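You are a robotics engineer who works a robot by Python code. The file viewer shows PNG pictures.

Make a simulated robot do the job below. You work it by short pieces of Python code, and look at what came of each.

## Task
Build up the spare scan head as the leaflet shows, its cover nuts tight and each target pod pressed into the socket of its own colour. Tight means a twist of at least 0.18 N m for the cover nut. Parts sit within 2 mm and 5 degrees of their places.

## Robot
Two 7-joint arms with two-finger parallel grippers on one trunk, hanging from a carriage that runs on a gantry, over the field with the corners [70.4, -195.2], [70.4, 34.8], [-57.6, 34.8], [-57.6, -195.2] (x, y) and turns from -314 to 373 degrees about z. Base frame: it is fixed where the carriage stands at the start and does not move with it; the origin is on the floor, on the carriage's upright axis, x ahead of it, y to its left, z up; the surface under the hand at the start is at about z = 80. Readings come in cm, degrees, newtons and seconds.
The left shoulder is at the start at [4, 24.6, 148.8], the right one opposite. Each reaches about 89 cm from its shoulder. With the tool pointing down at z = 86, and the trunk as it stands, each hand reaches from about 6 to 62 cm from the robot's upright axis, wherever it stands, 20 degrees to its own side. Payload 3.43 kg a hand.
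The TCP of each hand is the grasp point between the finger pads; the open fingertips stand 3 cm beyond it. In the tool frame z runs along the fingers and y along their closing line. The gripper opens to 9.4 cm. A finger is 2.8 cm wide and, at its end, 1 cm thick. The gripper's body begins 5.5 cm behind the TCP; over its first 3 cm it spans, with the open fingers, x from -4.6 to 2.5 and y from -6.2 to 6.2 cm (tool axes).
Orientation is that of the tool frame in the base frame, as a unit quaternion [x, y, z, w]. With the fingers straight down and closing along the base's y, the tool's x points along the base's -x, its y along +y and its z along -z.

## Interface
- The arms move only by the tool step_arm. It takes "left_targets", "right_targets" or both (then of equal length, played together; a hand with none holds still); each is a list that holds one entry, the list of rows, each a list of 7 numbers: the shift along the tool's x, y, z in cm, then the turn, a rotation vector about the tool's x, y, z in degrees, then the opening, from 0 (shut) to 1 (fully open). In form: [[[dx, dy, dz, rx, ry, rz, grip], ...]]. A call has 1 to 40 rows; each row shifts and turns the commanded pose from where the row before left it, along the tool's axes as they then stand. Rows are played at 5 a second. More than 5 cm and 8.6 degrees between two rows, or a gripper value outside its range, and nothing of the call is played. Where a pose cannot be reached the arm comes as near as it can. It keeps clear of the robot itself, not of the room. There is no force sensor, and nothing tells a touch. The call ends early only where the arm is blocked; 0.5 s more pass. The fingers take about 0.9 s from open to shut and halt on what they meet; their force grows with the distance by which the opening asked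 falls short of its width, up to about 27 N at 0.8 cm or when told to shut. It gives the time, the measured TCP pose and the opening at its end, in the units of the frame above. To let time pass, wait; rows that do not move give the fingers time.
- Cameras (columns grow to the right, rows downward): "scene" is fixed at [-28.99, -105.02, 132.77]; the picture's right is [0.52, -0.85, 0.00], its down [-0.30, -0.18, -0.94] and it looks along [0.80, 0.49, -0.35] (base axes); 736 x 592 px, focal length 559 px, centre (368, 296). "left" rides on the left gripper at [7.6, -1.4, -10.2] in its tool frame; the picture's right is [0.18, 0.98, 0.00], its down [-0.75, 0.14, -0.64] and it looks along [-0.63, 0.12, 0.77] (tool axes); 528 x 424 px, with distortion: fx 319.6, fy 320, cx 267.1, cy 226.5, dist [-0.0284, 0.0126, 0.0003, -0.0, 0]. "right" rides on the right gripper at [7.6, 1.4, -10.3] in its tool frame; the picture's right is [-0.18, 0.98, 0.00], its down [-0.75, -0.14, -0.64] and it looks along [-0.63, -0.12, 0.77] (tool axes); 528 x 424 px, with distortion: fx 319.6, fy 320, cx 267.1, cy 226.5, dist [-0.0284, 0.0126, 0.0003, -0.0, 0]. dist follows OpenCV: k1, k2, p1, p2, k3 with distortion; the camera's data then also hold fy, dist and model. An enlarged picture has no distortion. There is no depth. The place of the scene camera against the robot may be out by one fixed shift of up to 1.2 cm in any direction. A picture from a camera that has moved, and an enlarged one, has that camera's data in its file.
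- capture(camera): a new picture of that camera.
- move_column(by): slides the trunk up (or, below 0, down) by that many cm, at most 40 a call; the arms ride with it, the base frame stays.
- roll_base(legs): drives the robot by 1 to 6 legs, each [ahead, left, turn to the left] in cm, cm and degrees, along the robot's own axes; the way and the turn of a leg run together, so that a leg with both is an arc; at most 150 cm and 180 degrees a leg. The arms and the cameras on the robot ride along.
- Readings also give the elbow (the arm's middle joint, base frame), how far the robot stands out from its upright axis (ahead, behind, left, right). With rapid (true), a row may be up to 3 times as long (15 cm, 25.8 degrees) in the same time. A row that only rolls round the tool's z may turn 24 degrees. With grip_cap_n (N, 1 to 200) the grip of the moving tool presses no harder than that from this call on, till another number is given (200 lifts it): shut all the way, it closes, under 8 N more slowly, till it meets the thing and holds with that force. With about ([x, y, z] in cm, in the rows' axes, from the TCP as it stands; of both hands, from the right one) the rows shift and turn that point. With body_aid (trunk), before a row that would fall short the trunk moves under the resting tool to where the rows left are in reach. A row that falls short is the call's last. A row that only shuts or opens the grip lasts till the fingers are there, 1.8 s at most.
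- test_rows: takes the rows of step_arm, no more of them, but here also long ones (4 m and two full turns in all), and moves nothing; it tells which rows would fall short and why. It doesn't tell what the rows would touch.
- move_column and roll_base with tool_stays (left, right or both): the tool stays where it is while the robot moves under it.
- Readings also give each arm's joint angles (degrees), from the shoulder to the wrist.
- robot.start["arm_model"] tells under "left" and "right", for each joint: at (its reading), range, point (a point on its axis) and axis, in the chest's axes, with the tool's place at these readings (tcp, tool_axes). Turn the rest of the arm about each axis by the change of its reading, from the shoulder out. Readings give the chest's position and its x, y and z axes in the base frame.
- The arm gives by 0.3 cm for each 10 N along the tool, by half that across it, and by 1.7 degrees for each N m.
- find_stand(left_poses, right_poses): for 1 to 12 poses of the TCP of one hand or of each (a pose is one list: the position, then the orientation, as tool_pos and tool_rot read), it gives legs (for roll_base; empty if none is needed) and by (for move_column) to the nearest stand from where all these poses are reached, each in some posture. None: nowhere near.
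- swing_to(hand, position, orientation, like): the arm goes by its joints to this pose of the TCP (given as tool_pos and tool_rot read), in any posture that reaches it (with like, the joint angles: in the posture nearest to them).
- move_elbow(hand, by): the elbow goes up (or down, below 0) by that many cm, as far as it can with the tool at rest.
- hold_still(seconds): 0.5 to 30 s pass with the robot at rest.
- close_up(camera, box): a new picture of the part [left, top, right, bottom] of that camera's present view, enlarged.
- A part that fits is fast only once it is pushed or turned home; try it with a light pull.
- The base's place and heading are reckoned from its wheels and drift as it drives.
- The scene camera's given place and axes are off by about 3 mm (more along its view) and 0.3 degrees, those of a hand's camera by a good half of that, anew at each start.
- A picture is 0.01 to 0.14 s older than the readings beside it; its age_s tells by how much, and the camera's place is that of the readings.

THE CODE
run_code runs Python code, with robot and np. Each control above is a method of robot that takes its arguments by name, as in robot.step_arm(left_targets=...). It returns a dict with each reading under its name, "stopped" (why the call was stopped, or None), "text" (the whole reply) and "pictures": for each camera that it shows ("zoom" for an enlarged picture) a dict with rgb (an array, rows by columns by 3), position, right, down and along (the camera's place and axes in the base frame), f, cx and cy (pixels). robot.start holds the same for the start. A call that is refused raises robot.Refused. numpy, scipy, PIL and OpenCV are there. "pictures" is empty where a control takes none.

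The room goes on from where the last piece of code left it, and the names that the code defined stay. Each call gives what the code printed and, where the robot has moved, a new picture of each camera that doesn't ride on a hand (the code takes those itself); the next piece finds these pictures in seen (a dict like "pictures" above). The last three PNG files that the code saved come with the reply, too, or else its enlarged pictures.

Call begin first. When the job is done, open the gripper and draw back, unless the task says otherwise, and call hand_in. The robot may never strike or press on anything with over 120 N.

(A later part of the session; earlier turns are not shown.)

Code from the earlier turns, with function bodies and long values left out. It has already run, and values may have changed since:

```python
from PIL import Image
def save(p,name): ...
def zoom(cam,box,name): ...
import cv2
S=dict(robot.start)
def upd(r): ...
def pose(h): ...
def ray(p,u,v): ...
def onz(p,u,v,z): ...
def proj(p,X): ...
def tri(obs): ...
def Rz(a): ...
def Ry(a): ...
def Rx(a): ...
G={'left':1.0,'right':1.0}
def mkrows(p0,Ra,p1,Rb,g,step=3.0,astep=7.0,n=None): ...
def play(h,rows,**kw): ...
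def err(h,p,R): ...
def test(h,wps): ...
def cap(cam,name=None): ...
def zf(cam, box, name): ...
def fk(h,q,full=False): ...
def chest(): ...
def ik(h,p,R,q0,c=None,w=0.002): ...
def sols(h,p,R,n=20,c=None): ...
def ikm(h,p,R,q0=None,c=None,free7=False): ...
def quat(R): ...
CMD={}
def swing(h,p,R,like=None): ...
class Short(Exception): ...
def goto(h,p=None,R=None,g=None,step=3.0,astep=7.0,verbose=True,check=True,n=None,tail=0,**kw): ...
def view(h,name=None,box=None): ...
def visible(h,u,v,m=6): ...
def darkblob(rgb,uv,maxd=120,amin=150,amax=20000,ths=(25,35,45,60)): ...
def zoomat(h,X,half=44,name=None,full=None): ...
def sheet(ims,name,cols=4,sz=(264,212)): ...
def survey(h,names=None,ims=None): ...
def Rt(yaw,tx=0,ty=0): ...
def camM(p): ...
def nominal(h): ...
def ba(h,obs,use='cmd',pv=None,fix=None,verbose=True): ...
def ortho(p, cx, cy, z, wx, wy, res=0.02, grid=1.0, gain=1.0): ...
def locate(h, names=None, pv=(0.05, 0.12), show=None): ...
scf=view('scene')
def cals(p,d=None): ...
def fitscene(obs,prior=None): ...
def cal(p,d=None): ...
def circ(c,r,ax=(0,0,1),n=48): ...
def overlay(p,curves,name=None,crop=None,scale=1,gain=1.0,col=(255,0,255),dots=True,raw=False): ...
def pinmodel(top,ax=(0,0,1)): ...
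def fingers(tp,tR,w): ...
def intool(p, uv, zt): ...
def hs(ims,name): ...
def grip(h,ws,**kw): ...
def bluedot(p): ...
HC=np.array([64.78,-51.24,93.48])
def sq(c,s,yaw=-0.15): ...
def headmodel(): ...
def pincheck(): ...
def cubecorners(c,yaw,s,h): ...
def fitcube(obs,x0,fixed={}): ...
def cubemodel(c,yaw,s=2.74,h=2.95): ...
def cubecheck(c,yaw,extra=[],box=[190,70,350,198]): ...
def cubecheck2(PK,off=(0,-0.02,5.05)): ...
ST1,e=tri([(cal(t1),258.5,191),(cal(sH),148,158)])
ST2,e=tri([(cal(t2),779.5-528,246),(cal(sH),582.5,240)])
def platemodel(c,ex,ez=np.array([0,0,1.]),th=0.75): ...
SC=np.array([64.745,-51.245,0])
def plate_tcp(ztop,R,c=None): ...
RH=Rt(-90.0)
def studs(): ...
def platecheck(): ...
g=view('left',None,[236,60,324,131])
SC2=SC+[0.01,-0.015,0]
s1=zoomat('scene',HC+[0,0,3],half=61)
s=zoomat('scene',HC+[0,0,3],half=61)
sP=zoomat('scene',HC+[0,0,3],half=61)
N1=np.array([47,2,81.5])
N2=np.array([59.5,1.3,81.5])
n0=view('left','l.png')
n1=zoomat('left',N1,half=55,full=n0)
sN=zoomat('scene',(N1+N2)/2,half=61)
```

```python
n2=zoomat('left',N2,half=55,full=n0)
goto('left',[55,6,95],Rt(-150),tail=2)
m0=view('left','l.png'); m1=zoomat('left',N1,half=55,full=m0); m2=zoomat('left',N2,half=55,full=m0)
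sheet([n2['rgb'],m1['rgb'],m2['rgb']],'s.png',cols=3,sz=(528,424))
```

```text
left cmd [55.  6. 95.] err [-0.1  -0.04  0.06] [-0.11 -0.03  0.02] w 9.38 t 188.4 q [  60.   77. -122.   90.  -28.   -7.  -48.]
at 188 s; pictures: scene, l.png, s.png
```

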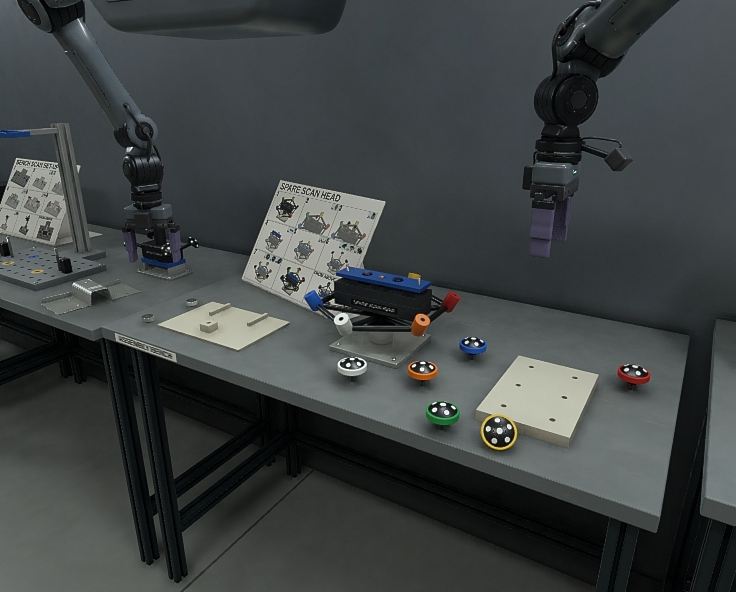

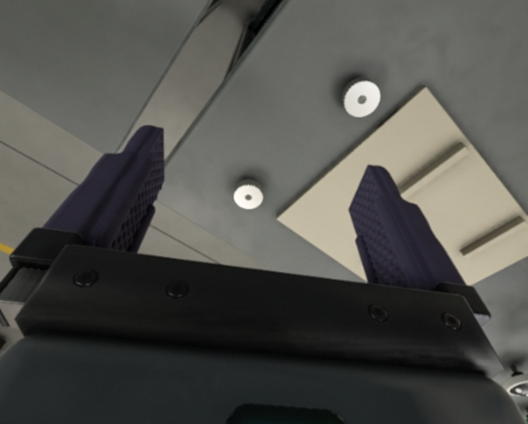

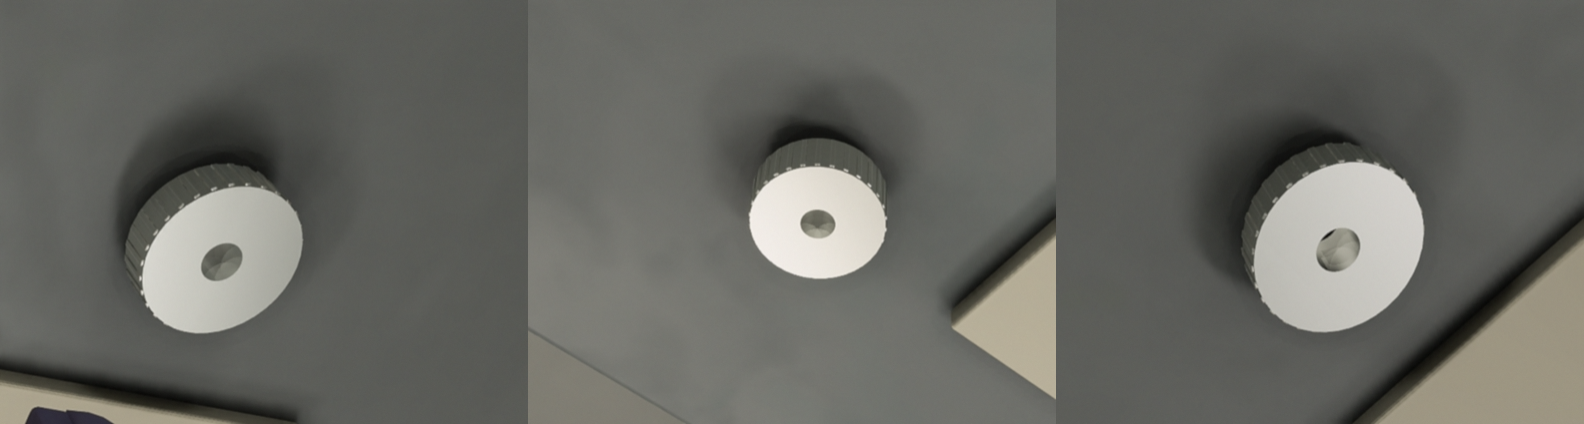

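```python
N1,e=tri([(cal(n1),256.5,262),(cal(m1),817.5-528,224),(cal(sN),755-528,326)]); print(N1,e)
N2,e=tri([(cal(n2),221.5,262),(cal(m2),1338-1056,250),(cal(sN),1019-528,231)]); print(N2,e)
print(tri([(cal(n1),256.5,262),(cal(m1),817.5-528,224)]),tri([(cal(n2),221.5,262),(cal(m2),1338-1056,250)]))
def nutmodel(top,ax=(0,0,1)):
    ax=np.array(ax,float); return [circ(top-ax*d,r,ax,32) for d,r in((0,0.35),(0,1.42),(1.0,1.42),(1.5,0.9))]
hs([overlay(m1,nutmodel(N1),crop=(N1,140),scale=2.5),overlay(sN,nutmodel(N1),crop=(N1,70),scale=5,gain=1.5)],'s.png')
```

```text
[47.197  1.459 81.442] [0.096, 0.102, 0.08]
[59.539  0.549 81.44 ] [0.08, 0.091, 0.085]
(array([47.171,  1.358, 81.211]), [0.066, 0.066]) (array([59.62 ,  0.442, 81.234]), [0.042, 0.042])
at 188 s; pictures: s.png
```

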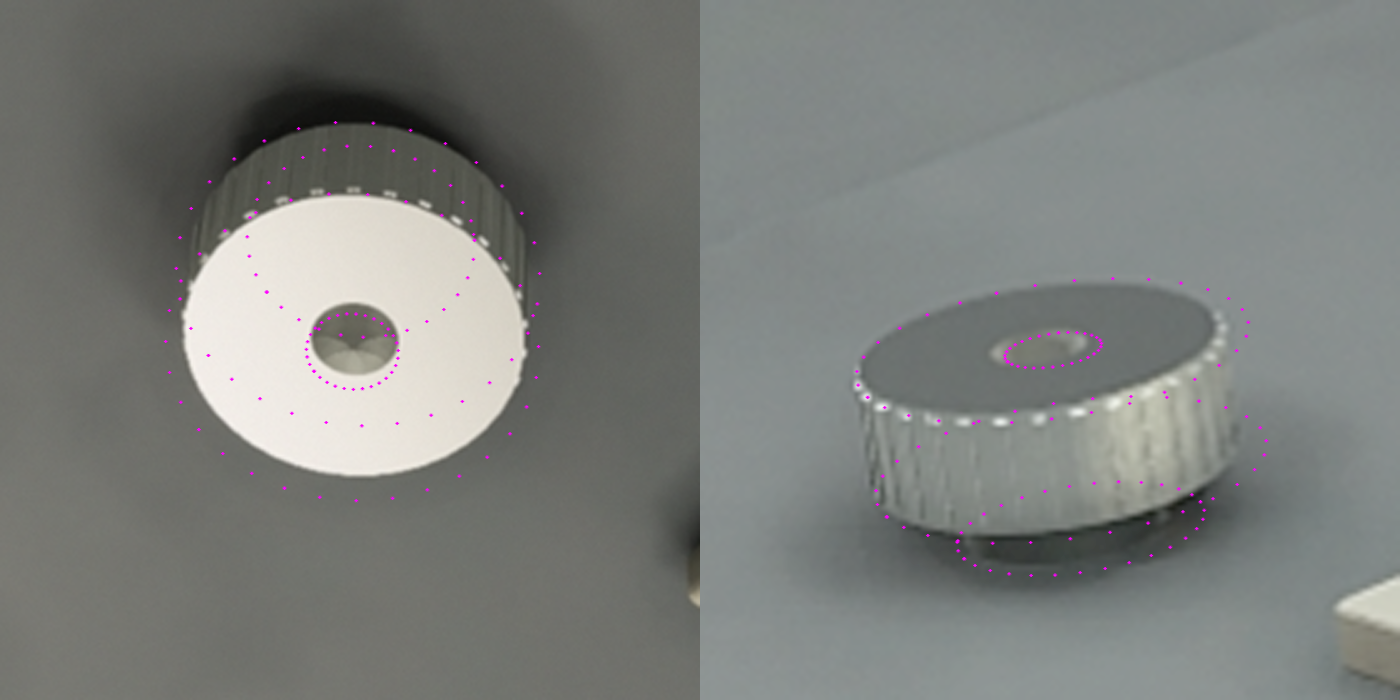

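```python
def nutmodel(top,ax=(0,0,1)):
    ax=np.array(ax,float); return [circ(top-ax*d,r,ax,32) for d,r in((0,0.34),(0,1.31),(0.92,1.33),(1.42,0.75))]
def brightdisc(p,uv,th=None):
    g=cv2.GaussianBlur(p['rgb'].min(2).astype(np.float32),(0,0),1.0)
    if th is None: th=0.75*np.percentile(g,97)
    nl,lab,st,ce=cv2.connectedComponentsWithStats((g>th).astype(np.uint8))
    i=1+np.argmin([np.linalg.norm(ce[k]-uv)+(1e4 if st[k,4]<2000 else 0) for k in range(1,nl)])
    m=(lab==i).astype(np.uint8); cs,hi=cv2.findContours(m,cv2.RETR_CCOMP,cv2.CHAIN_APPROX_NONE)
    cs=sorted(cs,key=len)[::-1]; return [cv2.fitEllipse(c) for c in cs[:2] if len(c)>20]
goto('left',[N1[0],N1[1],90],Rt(-90),g=4.4/9.4)
goto('left',[N1[0],N1[1],84.5],step=1.5,tail=2)
def nutcheck(top,box=[205,90,335,194]):
    f=view('left',None,box); tp,tR=CMD['left']; w=S['left_gripper_width']
    s1=zoomat('scene',tp-[0,0,3],half=61)
    hs([overlay(f,fingers(tp,tR,w)+nutmodel(top),None,scale=1.5,dots=False,gain=1.3),overlay(s1,fingers(tp,tR,w)+nutmodel(top),None,crop=(tp-[0,0,3],106),scale=3,dots=False,gain=1.5)],'s.png'); return f,s1
f,s1=nutcheck(np.array([N1[0],N1[1],81.48]))
el=brightdisc(f,proj(cal(f),N1)[0]); print(el); print([intool(f,e[0],84.5-81.48) for e in el])
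```

```text
left cmd [47.197  1.459 90.   ] err [ 0.053 -0.009  0.08 ] [ 0.24 -0.08 -0.  ] w 4.35 t 190.6 q [  41.   74. -117.   93.  -16.  -16.   12.]
left cmd [47.197  1.459 84.5  ] err [-0.177  0.001  0.02 ] [-0.    0.16 -0.08] w 4.35 t 192.0 q [  37.   64. -119.   81.  -10.  -12.   15.]
[((246.550048828125, 332.88885498046875), (187.09027099609375, 214.2318115234375), 90.13020324707031), ((245.81658935546875, 337.5729675292969), (49.42229461669922, 57.49379348754883), 90.70523834228516)]
[array([0.031, 0.038, 3.02 ]), array([-0.034,  0.041,  3.02 ])]
at 192 s; pictures: scene, s.png
```

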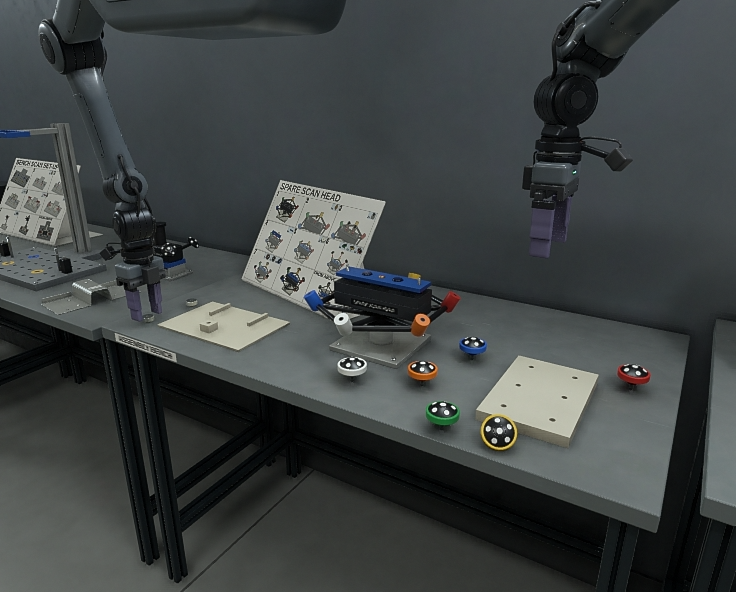

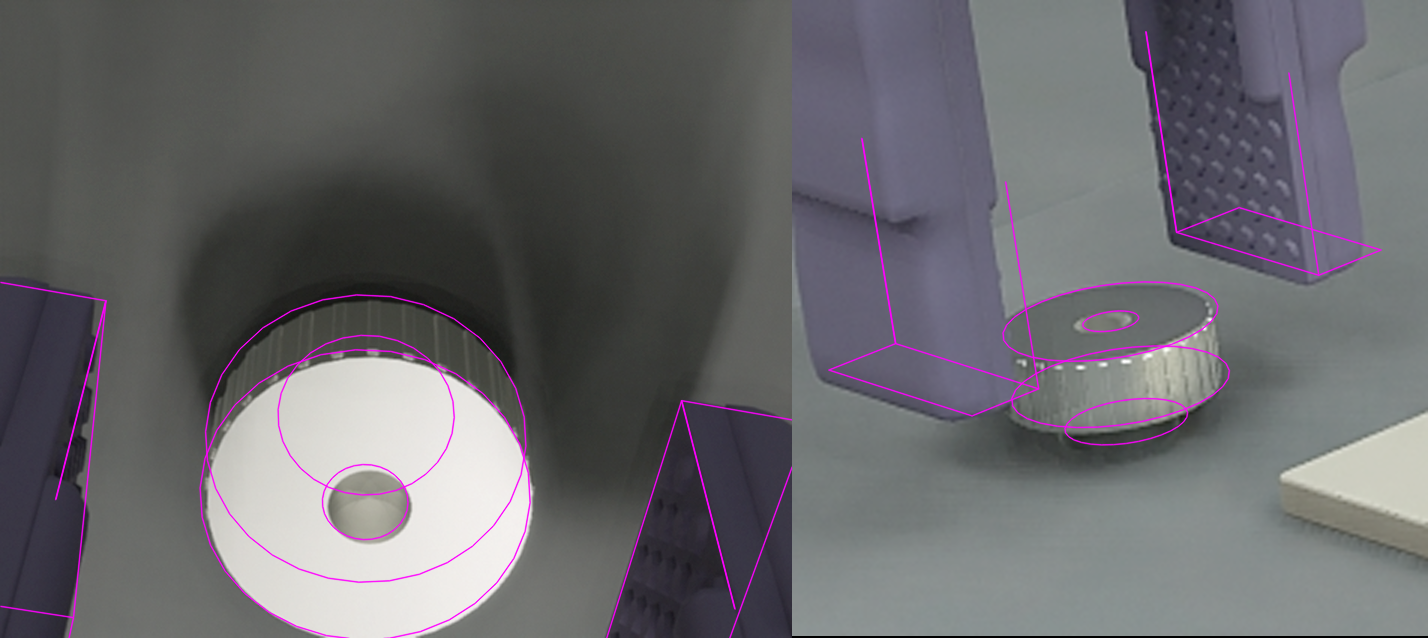

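```python
goto('left',[N1[0]+0.07,N1[1]-0.04,83.35],step=0.4,tail=2)
grip('left',[3.7,3.2,2.7,2.2,1.4,0,0])
goto('left',[N1[0],N1[1],88],step=1.5,tail=1)
f=view('left',None,[205,90,335,194]); tp,tR=CMD['left']
el=brightdisc(f,proj(cal(f),tp-[0,0,1.87])[0]); print(el); print([intool(f,e[0],1.87) for e in el])
goto('left',[52,-15,104],step=3)
goto('left',[ST1[0],ST1[1],104],step=3)
goto('left',[ST1[0],ST1[1],101.5],step=1,tail=2)
def nutcheck2(ST,off=(0,-0.03,1.87),half=80):
    f=view('left',None,[215,80,325,168+20]); tp,tR=CMD['left']; top=tp+tR@np.array(off)
    s1=zoomat('scene',ST,half=61)
    hs([overlay(f,nutmodel(top)+studs(),None,scale=1.5,dots=False,gain=1.3),overlay(s1,nutmodel(top)+studs(),None,crop=(ST,half),scale=320/half,dots=False,gain=1.5)],'s.png'); return f,s1
f,s1=nutcheck2(ST1)
```

```text
left cmd [47.267  1.419 83.35 ] err [-0.097 -0.009  0.04 ] [ 0.08  0.08 -0.08] w 4.35 t 193.0 q [  36.   62. -119.   78.  -10.  -11.   15.]
width 2.45 t 195.4
left cmd [47.197  1.459 88.   ] err [-0.137 -0.059  0.   ] [ 0.16  0.   -0.08] w 2.45 t 196.8 q [  40.   70. -118.   89.  -14.  -14.   13.]
[((219.9276123046875, 366.1468505859375), (144.2900390625, 166.32479858398438), 130.6783447265625), ((238.4453125, 388.5216064453125), (51.307281494140625, 60.378150939941406), 91.07127380371094)]
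[array([ 0.219, -0.294,  1.87 ]), array([-0.031, -0.04 ,  1.87 ])]
left cmd [ 52. -15. 104.] err [-0.14  0.09 -0.01] [ 0.16  0.   -0.08] w 2.45 t 198.9 q [  55.   73. -107.  126.  -50.  -36.   41.]
left cmd [ 64.731 -42.878 104.   ] err [-0.151  0.098  0.09 ] [ 0.08  0.08 -0.  ] w 2.45 t 201.6 q [  65.   18. -103.   97.  -73.  -26.   79.]
left cmd [ 64.731 -42.878 101.5  ] err [-0.001  0.068  0.01 ] [ 0.16  0.   -0.  ] w 2.45 t 202.7 q [  63.   17. -105.   94.  -69.  -27.   76.]
at 203 s; pictures: scene, s.png
```

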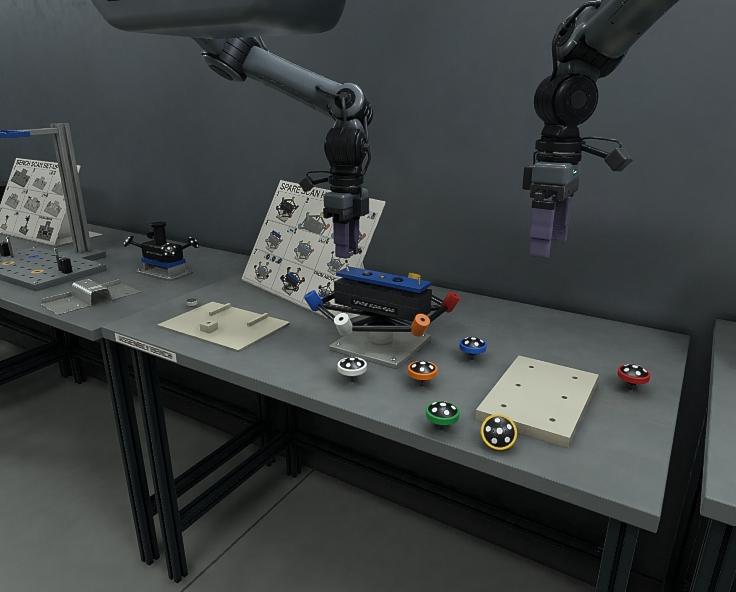

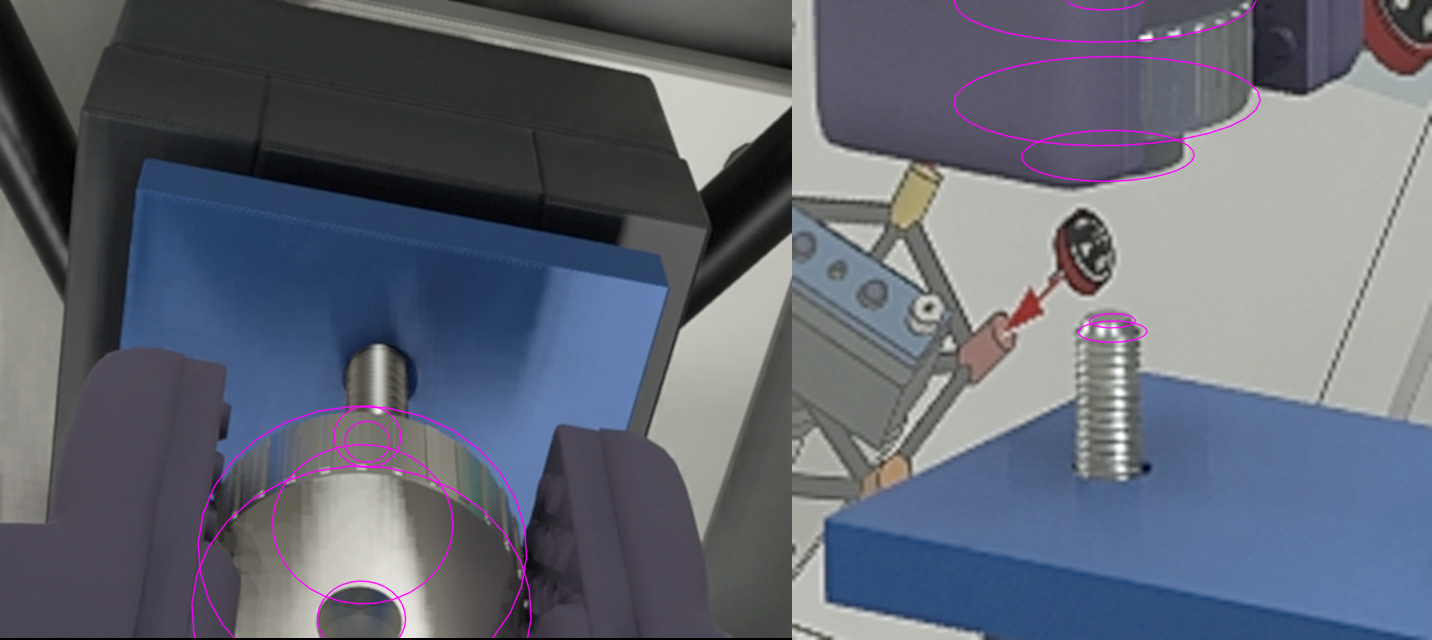

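```python
def studs():
    o=[]
    for ST in(ST1,ST2): o+=[circ(ST,0.2),circ(ST-[0,0,0.1],0.28),circ(ST-[0,0,0.75],0.28),circ(ST-[0,0,1.38],0.28)]
    return o
goto('left',[ST1[0],ST1[1],100.4],step=0.6,tail=2)
f,s1=nutcheck2(ST1,off=(-0.03,-0.04,1.87))
f2=view('left',None,[225,100,313,171]); overlay(f2,studs()+platemodel(SC+[0,0,95.3],np.array([0,1.,0]))[:1],'z1.png',scale=2,dots=True,gain=1.3)
```

```text
left cmd [ 64.731 -42.878 100.4  ] err [ 0.009  0.018 -0.09 ] [ 0.16  0.   -0.  ] w 2.45 t 203.5 q [  62.   16. -105.   92.  -67.  -28.   74.]
at 204 s; pictures: scene, s.png, z1.png
```

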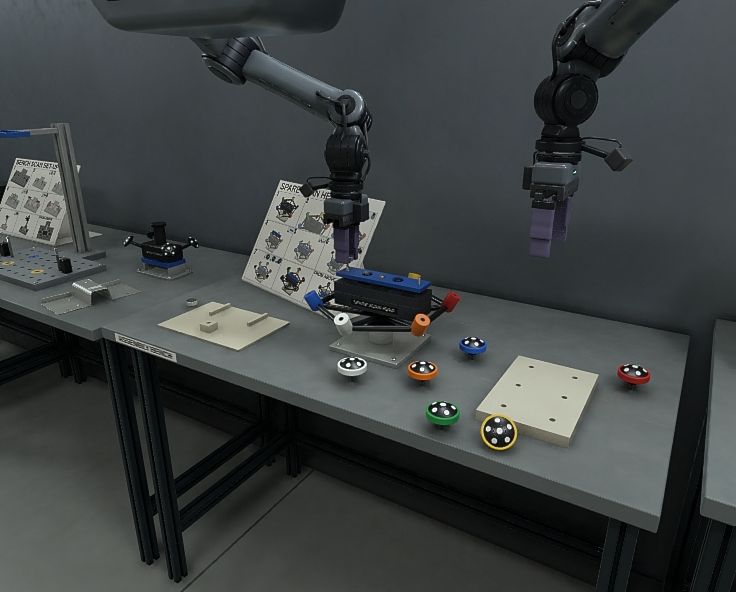

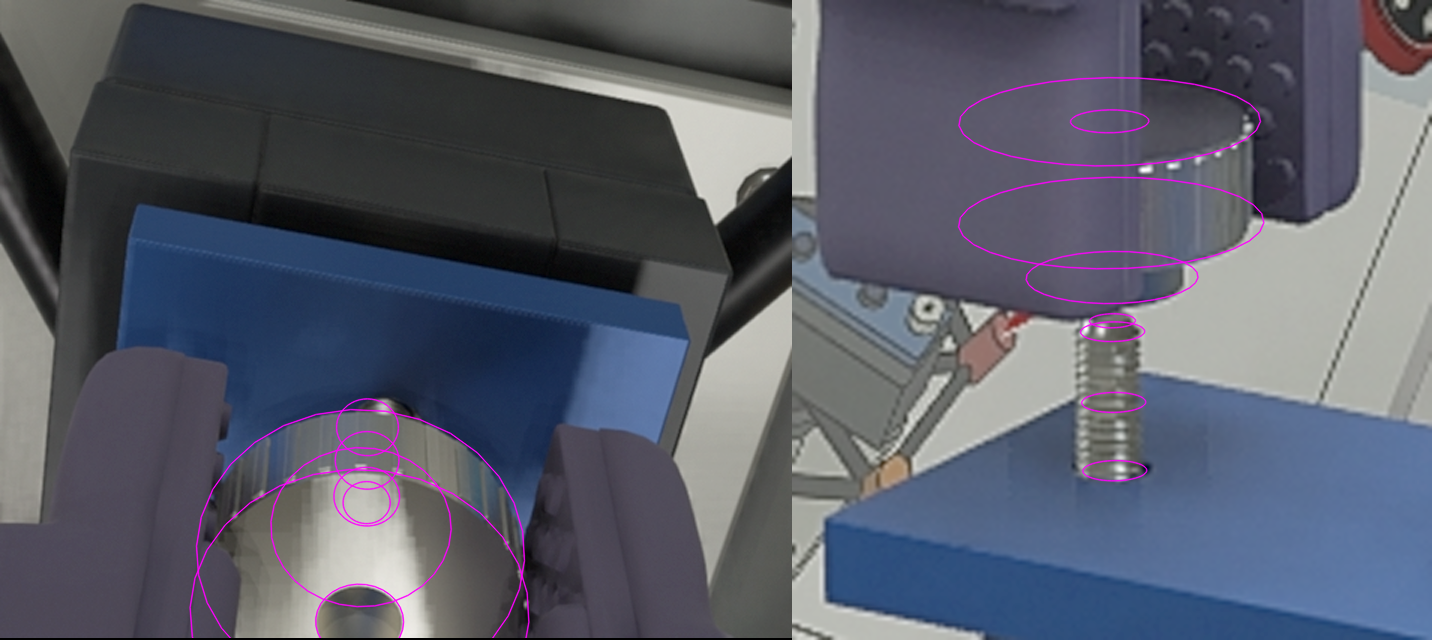

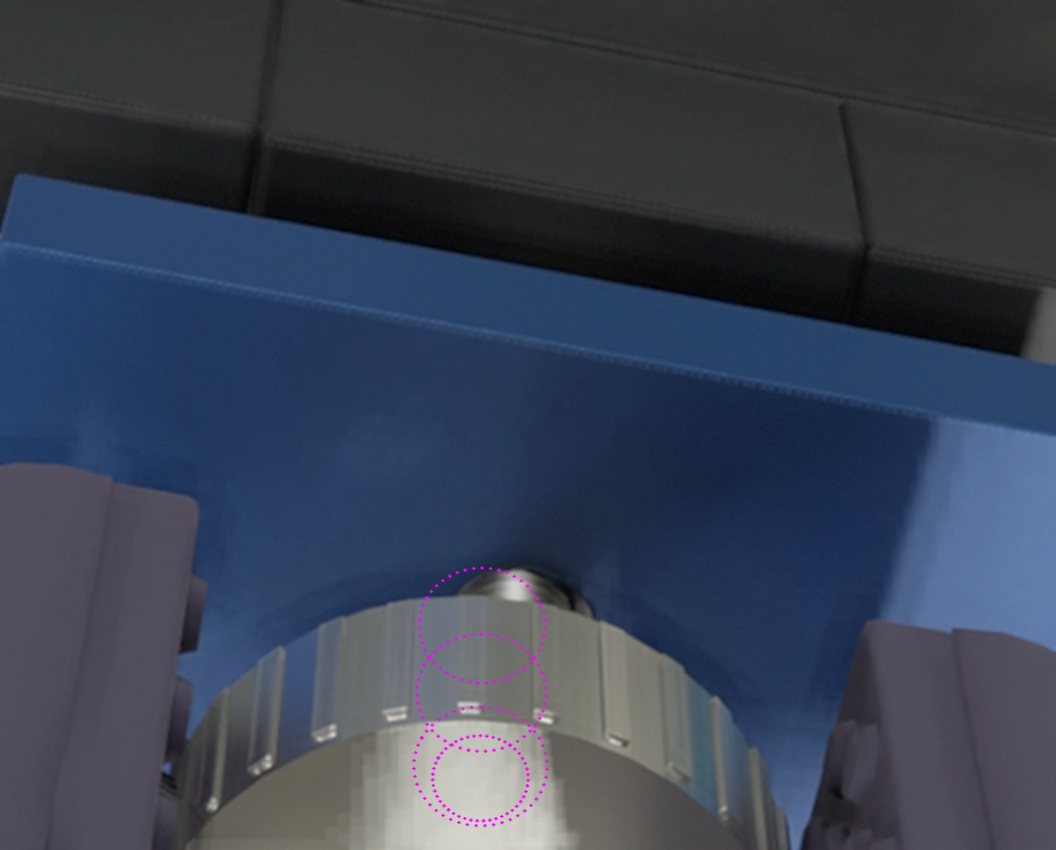

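```python
NT=np.array([ST1[0]+0.17,ST1[1]+0.05,0])
goto('left',NT+[0,0,101.0],step=0.6,tail=1)
goto('left',NT+[0,0,100.7],step=0.3,tail=2)
f,s1=nutcheck2(ST1,off=(-0.03,-0.04,1.87))
f2=view('left',None,[225,100,313,171]); tp,tR=CMD['left']
axis=[circ(tp+tR@np.array([-0.03,-0.04,z]),0.28) for z in(4.0,4.7,5.4)]
overlay(f2,axis,'z1.png',scale=2,dots=True,gain=1.3)
```

```text
left cmd [ 64.901 -42.828 101.   ] err [-0.081  0.018  0.01 ] [ 0.16  0.   -0.08] w 2.45 t 204.3 q [  63.   16. -105.   93.  -68.  -27.   74.]
left cmd [ 64.901 -42.828 100.7  ] err [-0.131 -0.062  0.03 ] [ 0.16  0.   -0.08] w 2.45 t 205.0 q [  62.   16. -105.   92.  -68.  -27.   74.]
at 205 s; pictures: scene, s.png, z1.png
```

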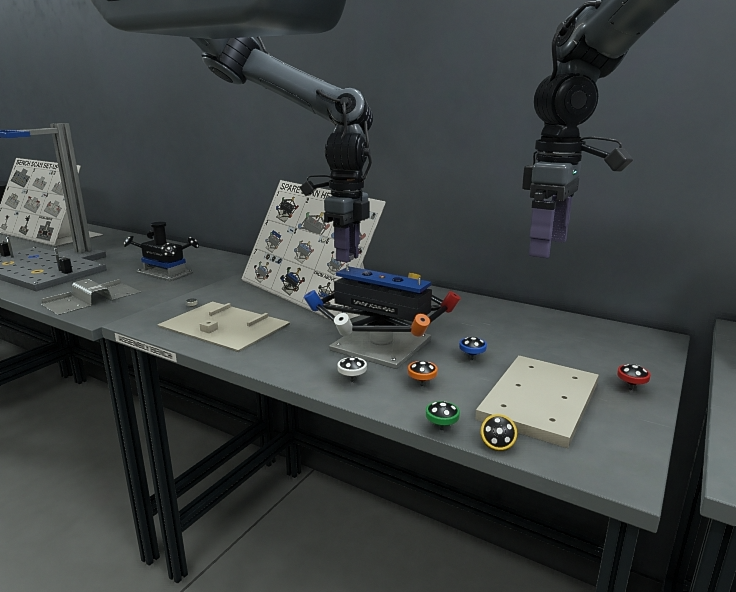

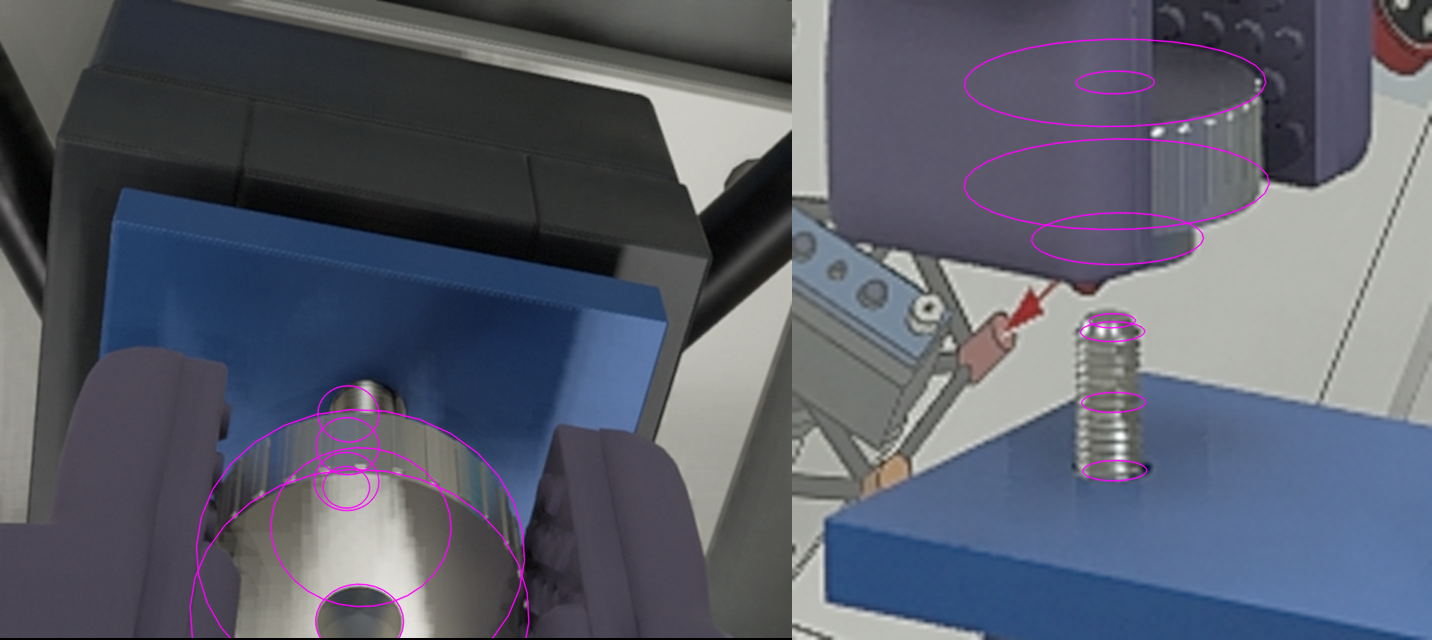

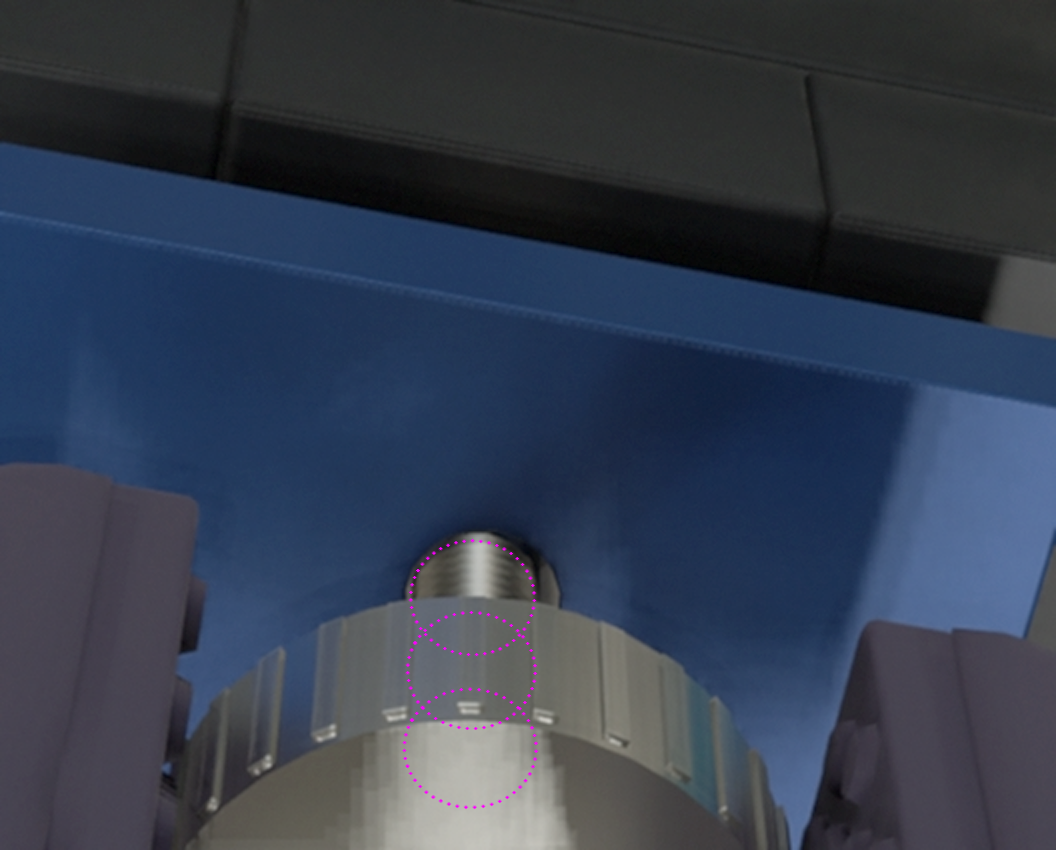

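```python
NT=np.array([ST1[0]+0.17,ST1[1]+0.10,0])
def sideview(X,half=70,scale=3,curves=[]):
    s=zoomat('scene',X,half=61,full=scf); return overlay(s,curves,None,crop=(X,half),scale=scale,dots=False,gain=1.5)
ims=[]
for z in(100.15,99.9,99.65):
    goto('left',NT+[0,0,z],step=0.13,tail=2)
    tp,tR=CMD['left']; ims.append(sideview(ST1,curves=nutmodel(tp+tR@np.array([-0.03,-0.04,1.87]))))
hs(ims,'s.png')
```

```text
left cmd [ 64.901 -42.778 100.15 ] err [-0.011 -0.032  0.08 ] [ 0.16  0.   -0.08] w 2.45 t 206.5 q [  62.   16. -105.   91.  -67.  -27.   73.]
left cmd [ 64.901 -42.778  99.9  ] err [0.079 0.118 0.07 ] [ 0.16  0.   -0.08] w 2.45 t 207.4 q [  62.   16. -105.   91.  -67.  -27.   73.]
left cmd [ 64.901 -42.778  99.65 ] err [-0.081  0.088  0.12 ] [ 0.16  0.   -0.  ] w 2.45 t 208.3 q [  62.   16. -106.   90.  -66.  -28.   72.]
at 208 s; pictures: scene, s.png
```

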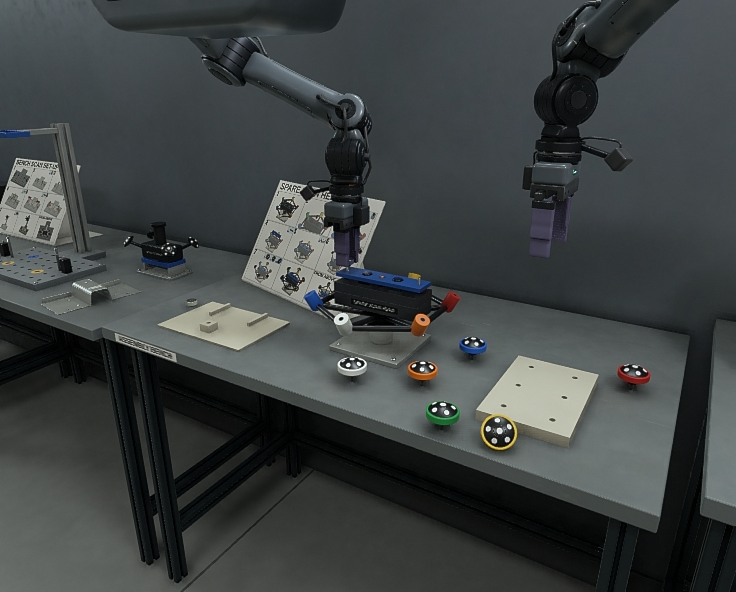

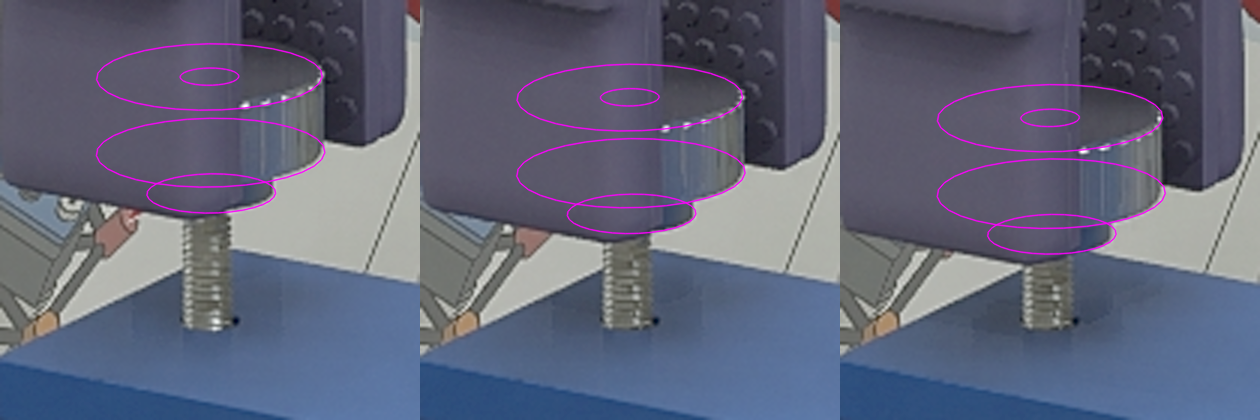

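```python
def shift(a,b,box):
    x0,y0,x1,y1=box
    A=cv2.cvtColor(a,cv2.COLOR_RGB2GRAY).astype(np.float32); B=cv2.cvtColor(b,cv2.COLOR_RGB2GRAY).astype(np.float32)
    m=cv2.matchTemplate(B,A[y0:y1,x0:x1],cv2.TM_CCOEFF_NORMED); _,mx,_,(x,y)=cv2.minMaxLoc(m)
    def sub(a_,b_,c_): return 0.5*(a_-c_)/(a_-2*b_+c_)
    return np.array([x+sub(m[y,x-1],m[y,x],m[y,x+1])-x0,y+sub(m[y-1,x],m[y,x],m[y+1,x])-y0]),mx
ref=zoomat('scene',ST1,half=61,full=scf); z0=CMD['left'][0][2]
u,v=proj(cal(ref),CMD['left'][0]+[0,0,-0.5])[0].astype(int); box=(u-55,v-50,u+50,v+40)
pxz=(proj(cal(ref),ST1)-proj(cal(ref),ST1+[0,0,1]))[0]; print(pxz)
ims=[]
for z in(99.45,99.25,99.05,98.85,98.65):
    goto('left',NT+[0,0,z],step=0.1,tail=2,verbose=False)
    s=zoomat('scene',ST1,half=61,full=scf); d,mx=shift(ref['rgb'],s['rgb'],box)
    lag=(z0-z)-d[1]/pxz[1]; print(z,'moved',d[1]/pxz[1],'lag',lag,'side',d[0]/28,mx,S['left_tool_pos'])
    if lag>0.17: break
tp,tR=CMD['left']; hs([sideview(ST1,scale=4,curves=nutmodel(tp+tR@np.array([-0.03,-0.04,1.87])))],'s.png')
```

```text
[ 0.423 27.355]
99.45 moved 0.2515842512389089 lag -0.05158425123890603 side 0.0031879970005580355 0.9861929416656494 [64.84, -42.79, 99.37]
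99.25 moved 0.43060333095678005 lag -0.030603330956774366 side 0.004694257463727679 0.9761543869972229 [64.96, -42.8, 99.2]
99.05 moved 0.6191632226856271 lag -0.01916322268561854 side -0.018527439662388394 0.9650978446006775 [64.89, -42.87, 99.13]
98.85 moved 0.6208104407555762 lag 0.17918955924443514 side -0.021014622279575894 0.9652251601219177 [64.89, -42.88, 99.13]
at 213 s; pictures: scene, s.png
```

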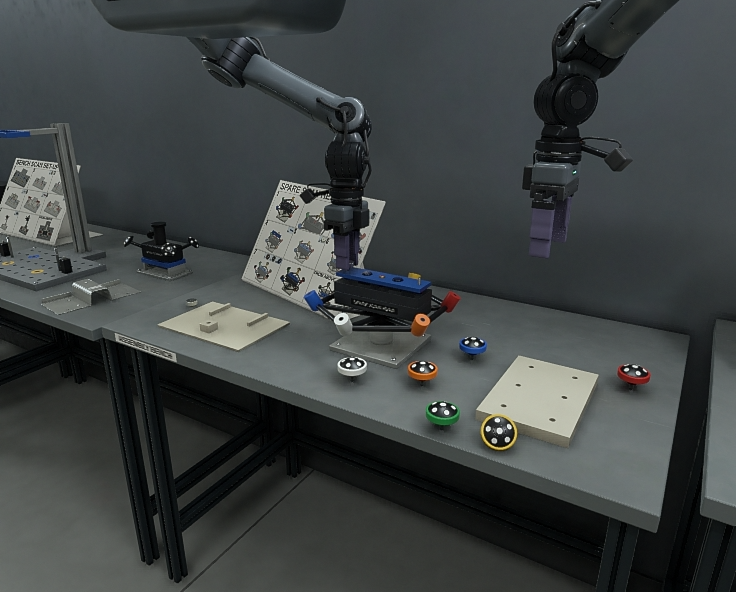

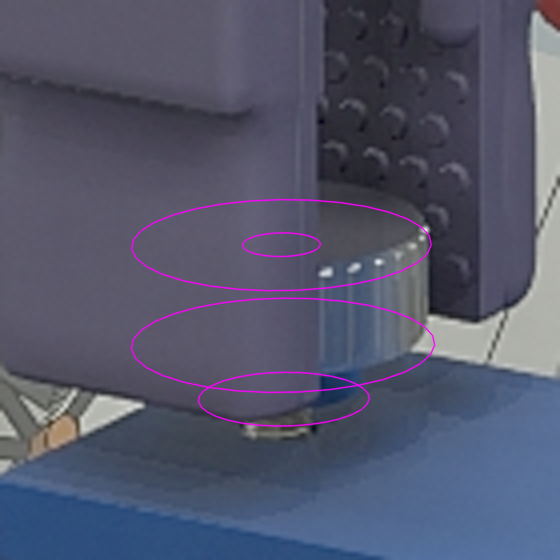

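```python
def knurl(ztop=1.87,off=(-0.03,-0.04),p=None):
    f=view('left',None,[225,118,313,189]) if p is None else p
    q=cal(f); tp,tR=q['tool']
    an=np.radians(np.arange(-50,50,0.25)); rows=[]
    for r,dz in [(1.31,d) for d in np.linspace(0.9,0,46)]+[(r,0) for r in np.linspace(1.3,1.1,8)]:
        P=np.c_[off[0]+r*np.cos(an),off[1]+r*np.sin(an),np.full(len(an),ztop+dz)]@tR.T+tp
        uv=proj(q,P).astype(np.float32); rows.append(cv2.remap(f['rgb'],uv[None,:,0],uv[None,:,1],cv2.INTER_LINEAR)[0])
    return np.array(rows),f
def turn(h,deg,dz=0,astep=10,tail=1,g=None):
    # clockwise seen from above is +deg about the tool's z
    p0,Ra=CMD[h]; n=int(np.ceil(abs(deg)/astep)); g=G[h] if g is None else g
    rows=[[0,0,dz/n,0,0,deg/n,float(g)]]*n+[[0,0,0,0,0,0,float(g)]]*tail
    t=robot.test_rows(**{h+'_targets':[rows[:40]]})['text']
    if 'every row is in reach' not in t: raise Short(t)
    G[h]=g
    r=play(h,rows); CMD[h]=(p0+Ra[:,2]*dz,Ra@Rz(deg))
    if r['stopped']: raise Short(str(r['stopped']))
    return err(h,*CMD[h])
def yawof(h): R=CMD[h][1]; return np.degrees(np.arctan2(-R[1,0],-R[0,0]))
ks=[knurl()[0]]
for i in range(6):
    e=turn('left',30,astep=7.5); k,f=knurl(); ks.append(k)
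    print(round(yawof('left')),S['left_tool_pos'],e[1].round(2),S['left_gripper_width'],S['left_joint angles'][6])
Image.fromarray(cv2.resize(np.vstack(ks),None,fx=2,fy=2)).save('k.png')
hs([sideview(ST1,scale=3),f['rgb']],'s.png')
```

```text
-120 [64.94, -42.88, 99.11] [-0.02  0.26  0.26] 2.47 44.9
-150 [64.83, -42.83, 99.12] [0.22 0.06 0.38] 2.42 18.6
-180 [64.84, -42.86, 99.11] [-0.    0.11  0.23] 2.42 -7.6
150 [64.96, -42.85, 99.15] [-0.19  0.17  0.2 ] 2.42 -36.9
120 [64.93, -42.88, 99.13] [-0.16 -0.04  0.25] 2.42 -67.0
90 [64.71, -42.89, 99.08] [-0.24 -0.08  0.49] 2.42 -97.2
at 220 s; pictures: scene, k.png, s.png
```

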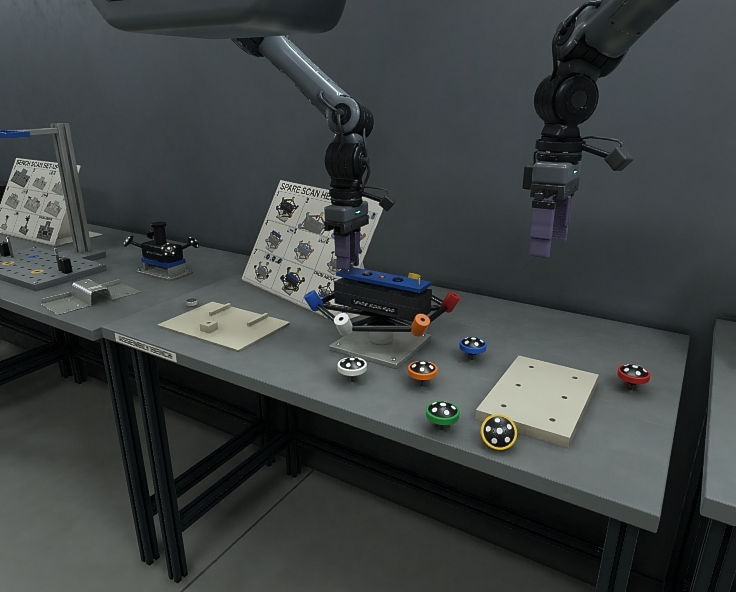

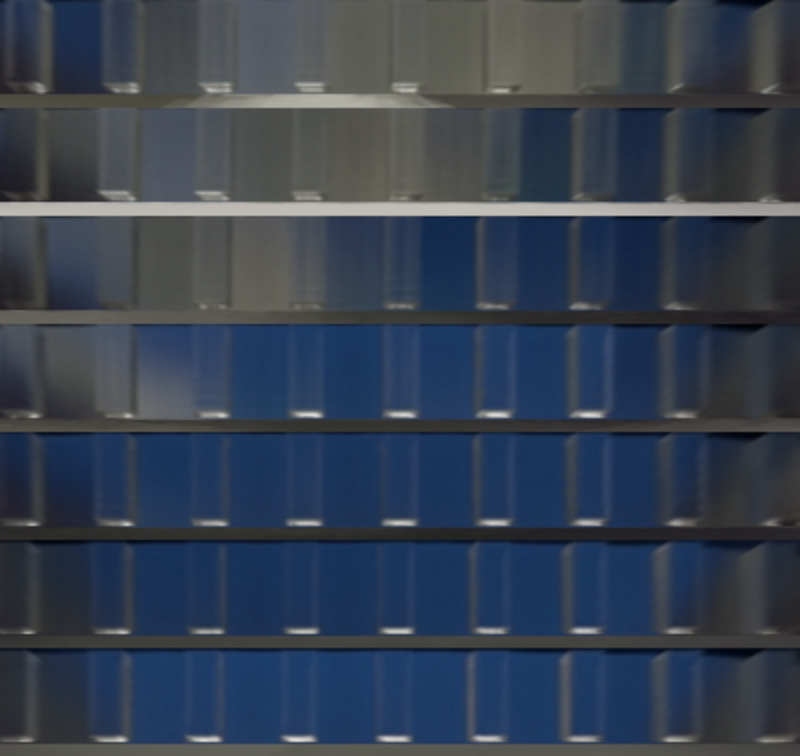

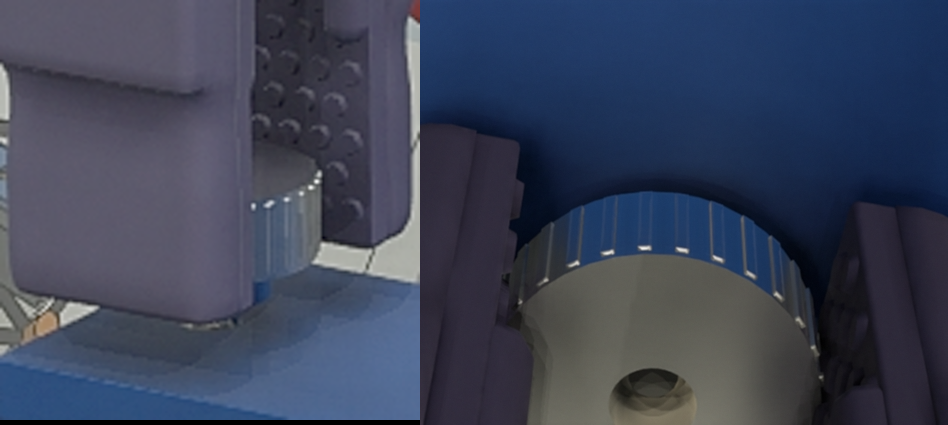

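```python
def phase(k):
    # knurl phase in degrees (period 12) from the edges of the ribs
    g=k[6:40].astype(float).mean((0,2)); e=np.abs(np.gradient(cv2.GaussianBlur(g[None],(0,0),1)[0])); e=np.minimum(e,np.percentile(e,90))
    t=k[41:48].astype(float).mean((0,2)); t=t-cv2.GaussianBlur(t[None],(0,0),20)[0]
    an=np.arange(-50,50,0.25); m=np.abs(an)<36
    c=np.sum((t*np.exp(2j*np.pi*an/12))[m]); return np.degrees(np.angle(c))/30,abs(c)/m.sum()
print([np.round(phase(k),1) for k in ks])
def nuth(ST,name=None):
    return sideview(ST-[0,0,0.5],half=55,scale=4,curves=[circ(np.array([ST[0],ST[1],z]),0.72)for z in(95.3,)]+[circ(np.array([ST[0],ST[1],96.72]),1.3)])
e=turn('left',55,astep=7.5); print(S['left_tool_pos'],S['left_joint angles'][6],phase(knurl()[0]))
goto('left',NT+[0,0,98.97],verbose=False)
grip('left',[3.2,3.7,3.7])
ims=[]
e=turn('left',-145,astep=21,tail=0); ims.append(nuth(ST1)); print(yawof('left'),S['left_tool_pos'])
e=turn('left',-165,astep=21); print(yawof('left'),S['left_tool_pos'],S['left_joint angles'])
k,f=knurl(); ims.append(f['rgb']); hs(ims,'s.png')
```

```text
[array([0.7, 7.1]), array([-0.1,  6.6]), array([-0.7,  5.1]), array([-0. , 12.2]), array([-0.1, 12.2]), array([-0.5, 11.6]), array([-0.9, 13.1])]
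[64.88, -42.83, 98.99] -148.8 (np.float64(-1.583426053163135), np.float64(9.798455065860578))
width 3.69 t 223.7
-179.99999999999994 [64.99, -42.73, 99.01]
-14.999999999999964 [64.73, -42.77, 99.07] [48.0, 18.3, -87.3, 87.7, -75.2, -39.0, 138.3]
at 228 s; pictures: scene, s.png
```

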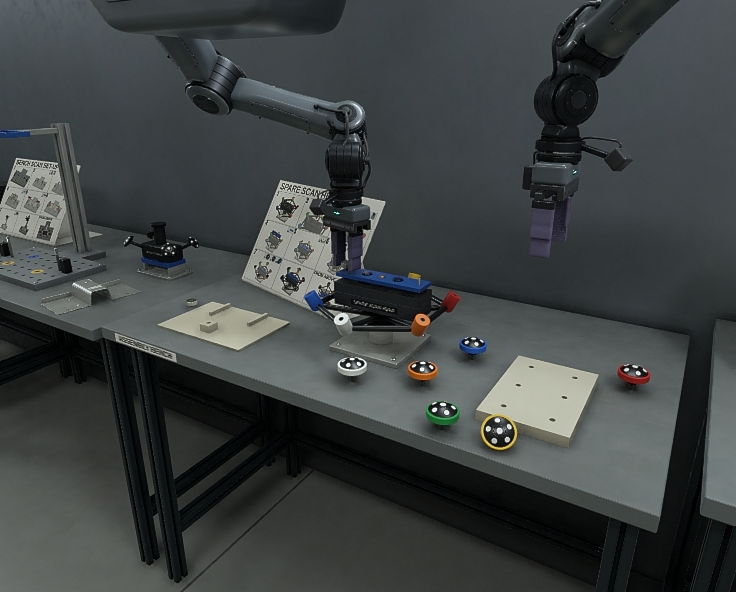

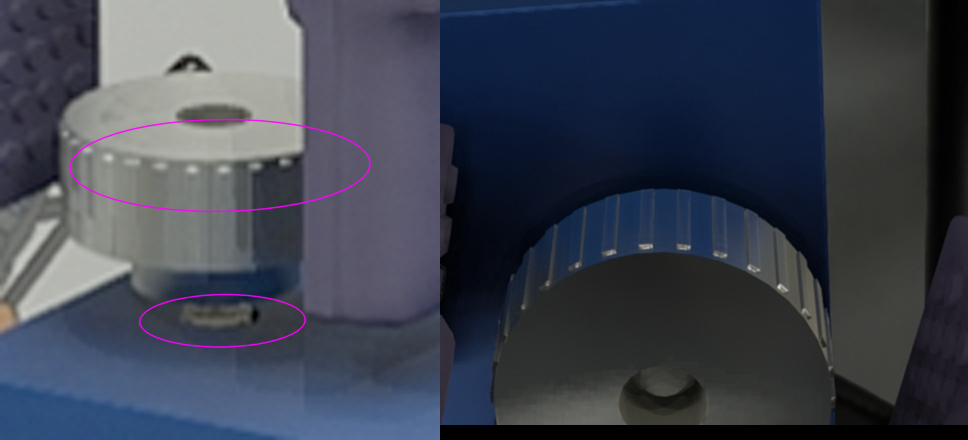

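```python
def nuttop(ST):
    # height of the nut's top face from the side view (fingers open, yaw -180)
    s=zoomat('scene',ST,half=61,full=scf); return s
def stroke(ST,total=305,stepdeg=30.5,stop_slip=4.0,dz=0.0,verbose=True):
    grip('left',[3.1,2.6,2.0,1.2,0,0])
    k,f=knurl(ZN[0]); ks=[k]; ph=[phase(k)[0]]; done=0; slip=0
    while done<total-1e-6:
        d=min(stepdeg,total-done); e=turn('left',d,dz=dz*d/360,astep=7.7); done+=d
        k,f=knurl(ZN[0]); ks.append(k); p_=phase(k)[0]; dp=(p_-ph[-1]+6)%12-6; ph.append(p_)
        if verbose: print(round(yawof('left')),S['left_tool_pos'],'rot err',e[1].round(2),'w',S['left_gripper_width'],'dphase',round(dp,1))
        if abs(dp)>stop_slip or abs(e[1][2])>0.9: print('slip/torque'); break
    Image.fromarray(cv2.resize(np.vstack(ks),None,fx=2,fy=1.5)).save('k.png')
    return done
def windback(ST,to=-15):
    grip('left',[3.2,3.7,3.7])
    y=yawof('left'); y=y-360 if y>to+1 else y
    im=None
    if y<-181:
        turn('left',y+180,astep=21,tail=1); im=nuth(ST); y=-180
    turn('left',y-to,astep=21); return im
ZN=[1.87]
stroke(ST1,dz=0.1,stop_slip=2.0)
im=windback(ST1); hs([im],'s.png'); print(CMD['left'][0])
```

```text
width 2.5 t 229.7
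-45 [64.83, -42.8, 98.98] rot err [-0.11  0.04 -0.04] w 2.5 dphase -1.6
-76 [64.82, -42.81, 98.97] rot err [-0.09  0.07 -0.19] w 2.5 dphase -0.4
-106 [64.81, -42.81, 98.96] rot err [-0.07  0.09 -0.01] w 2.49 dphase 4.0
slip/torque
width 3.69 t 235.0
Traceback (most recent call last):
  File "code70", line 24, in <module>
    im=windback(ST1); hs([im],'s.png'); print(CMD['left'][0])
                      ~~^^^^^^^^^^^^^^
  File "code31", line 20, in hs
    H=max(i.shape[0] for i in ims); Image.fromarray(np.hstack([np.pad(i,((0,H-i.shape[0]),(0,0),(0,0))) for i in ims])).save(name)
  File "code31", line 20, in <genexpr>
    H=max(i.shape[0] for i in ims); Image.fromarray(np.hstack([np.pad(i,((0,H-i.shape[0]),(0,0),(0,0))) for i in ims])).save(name)
          ^^^^^^^
AttributeError: 'NoneType' object has no attribute 'shape'
at 237 s; pictures: scene, k.png
```

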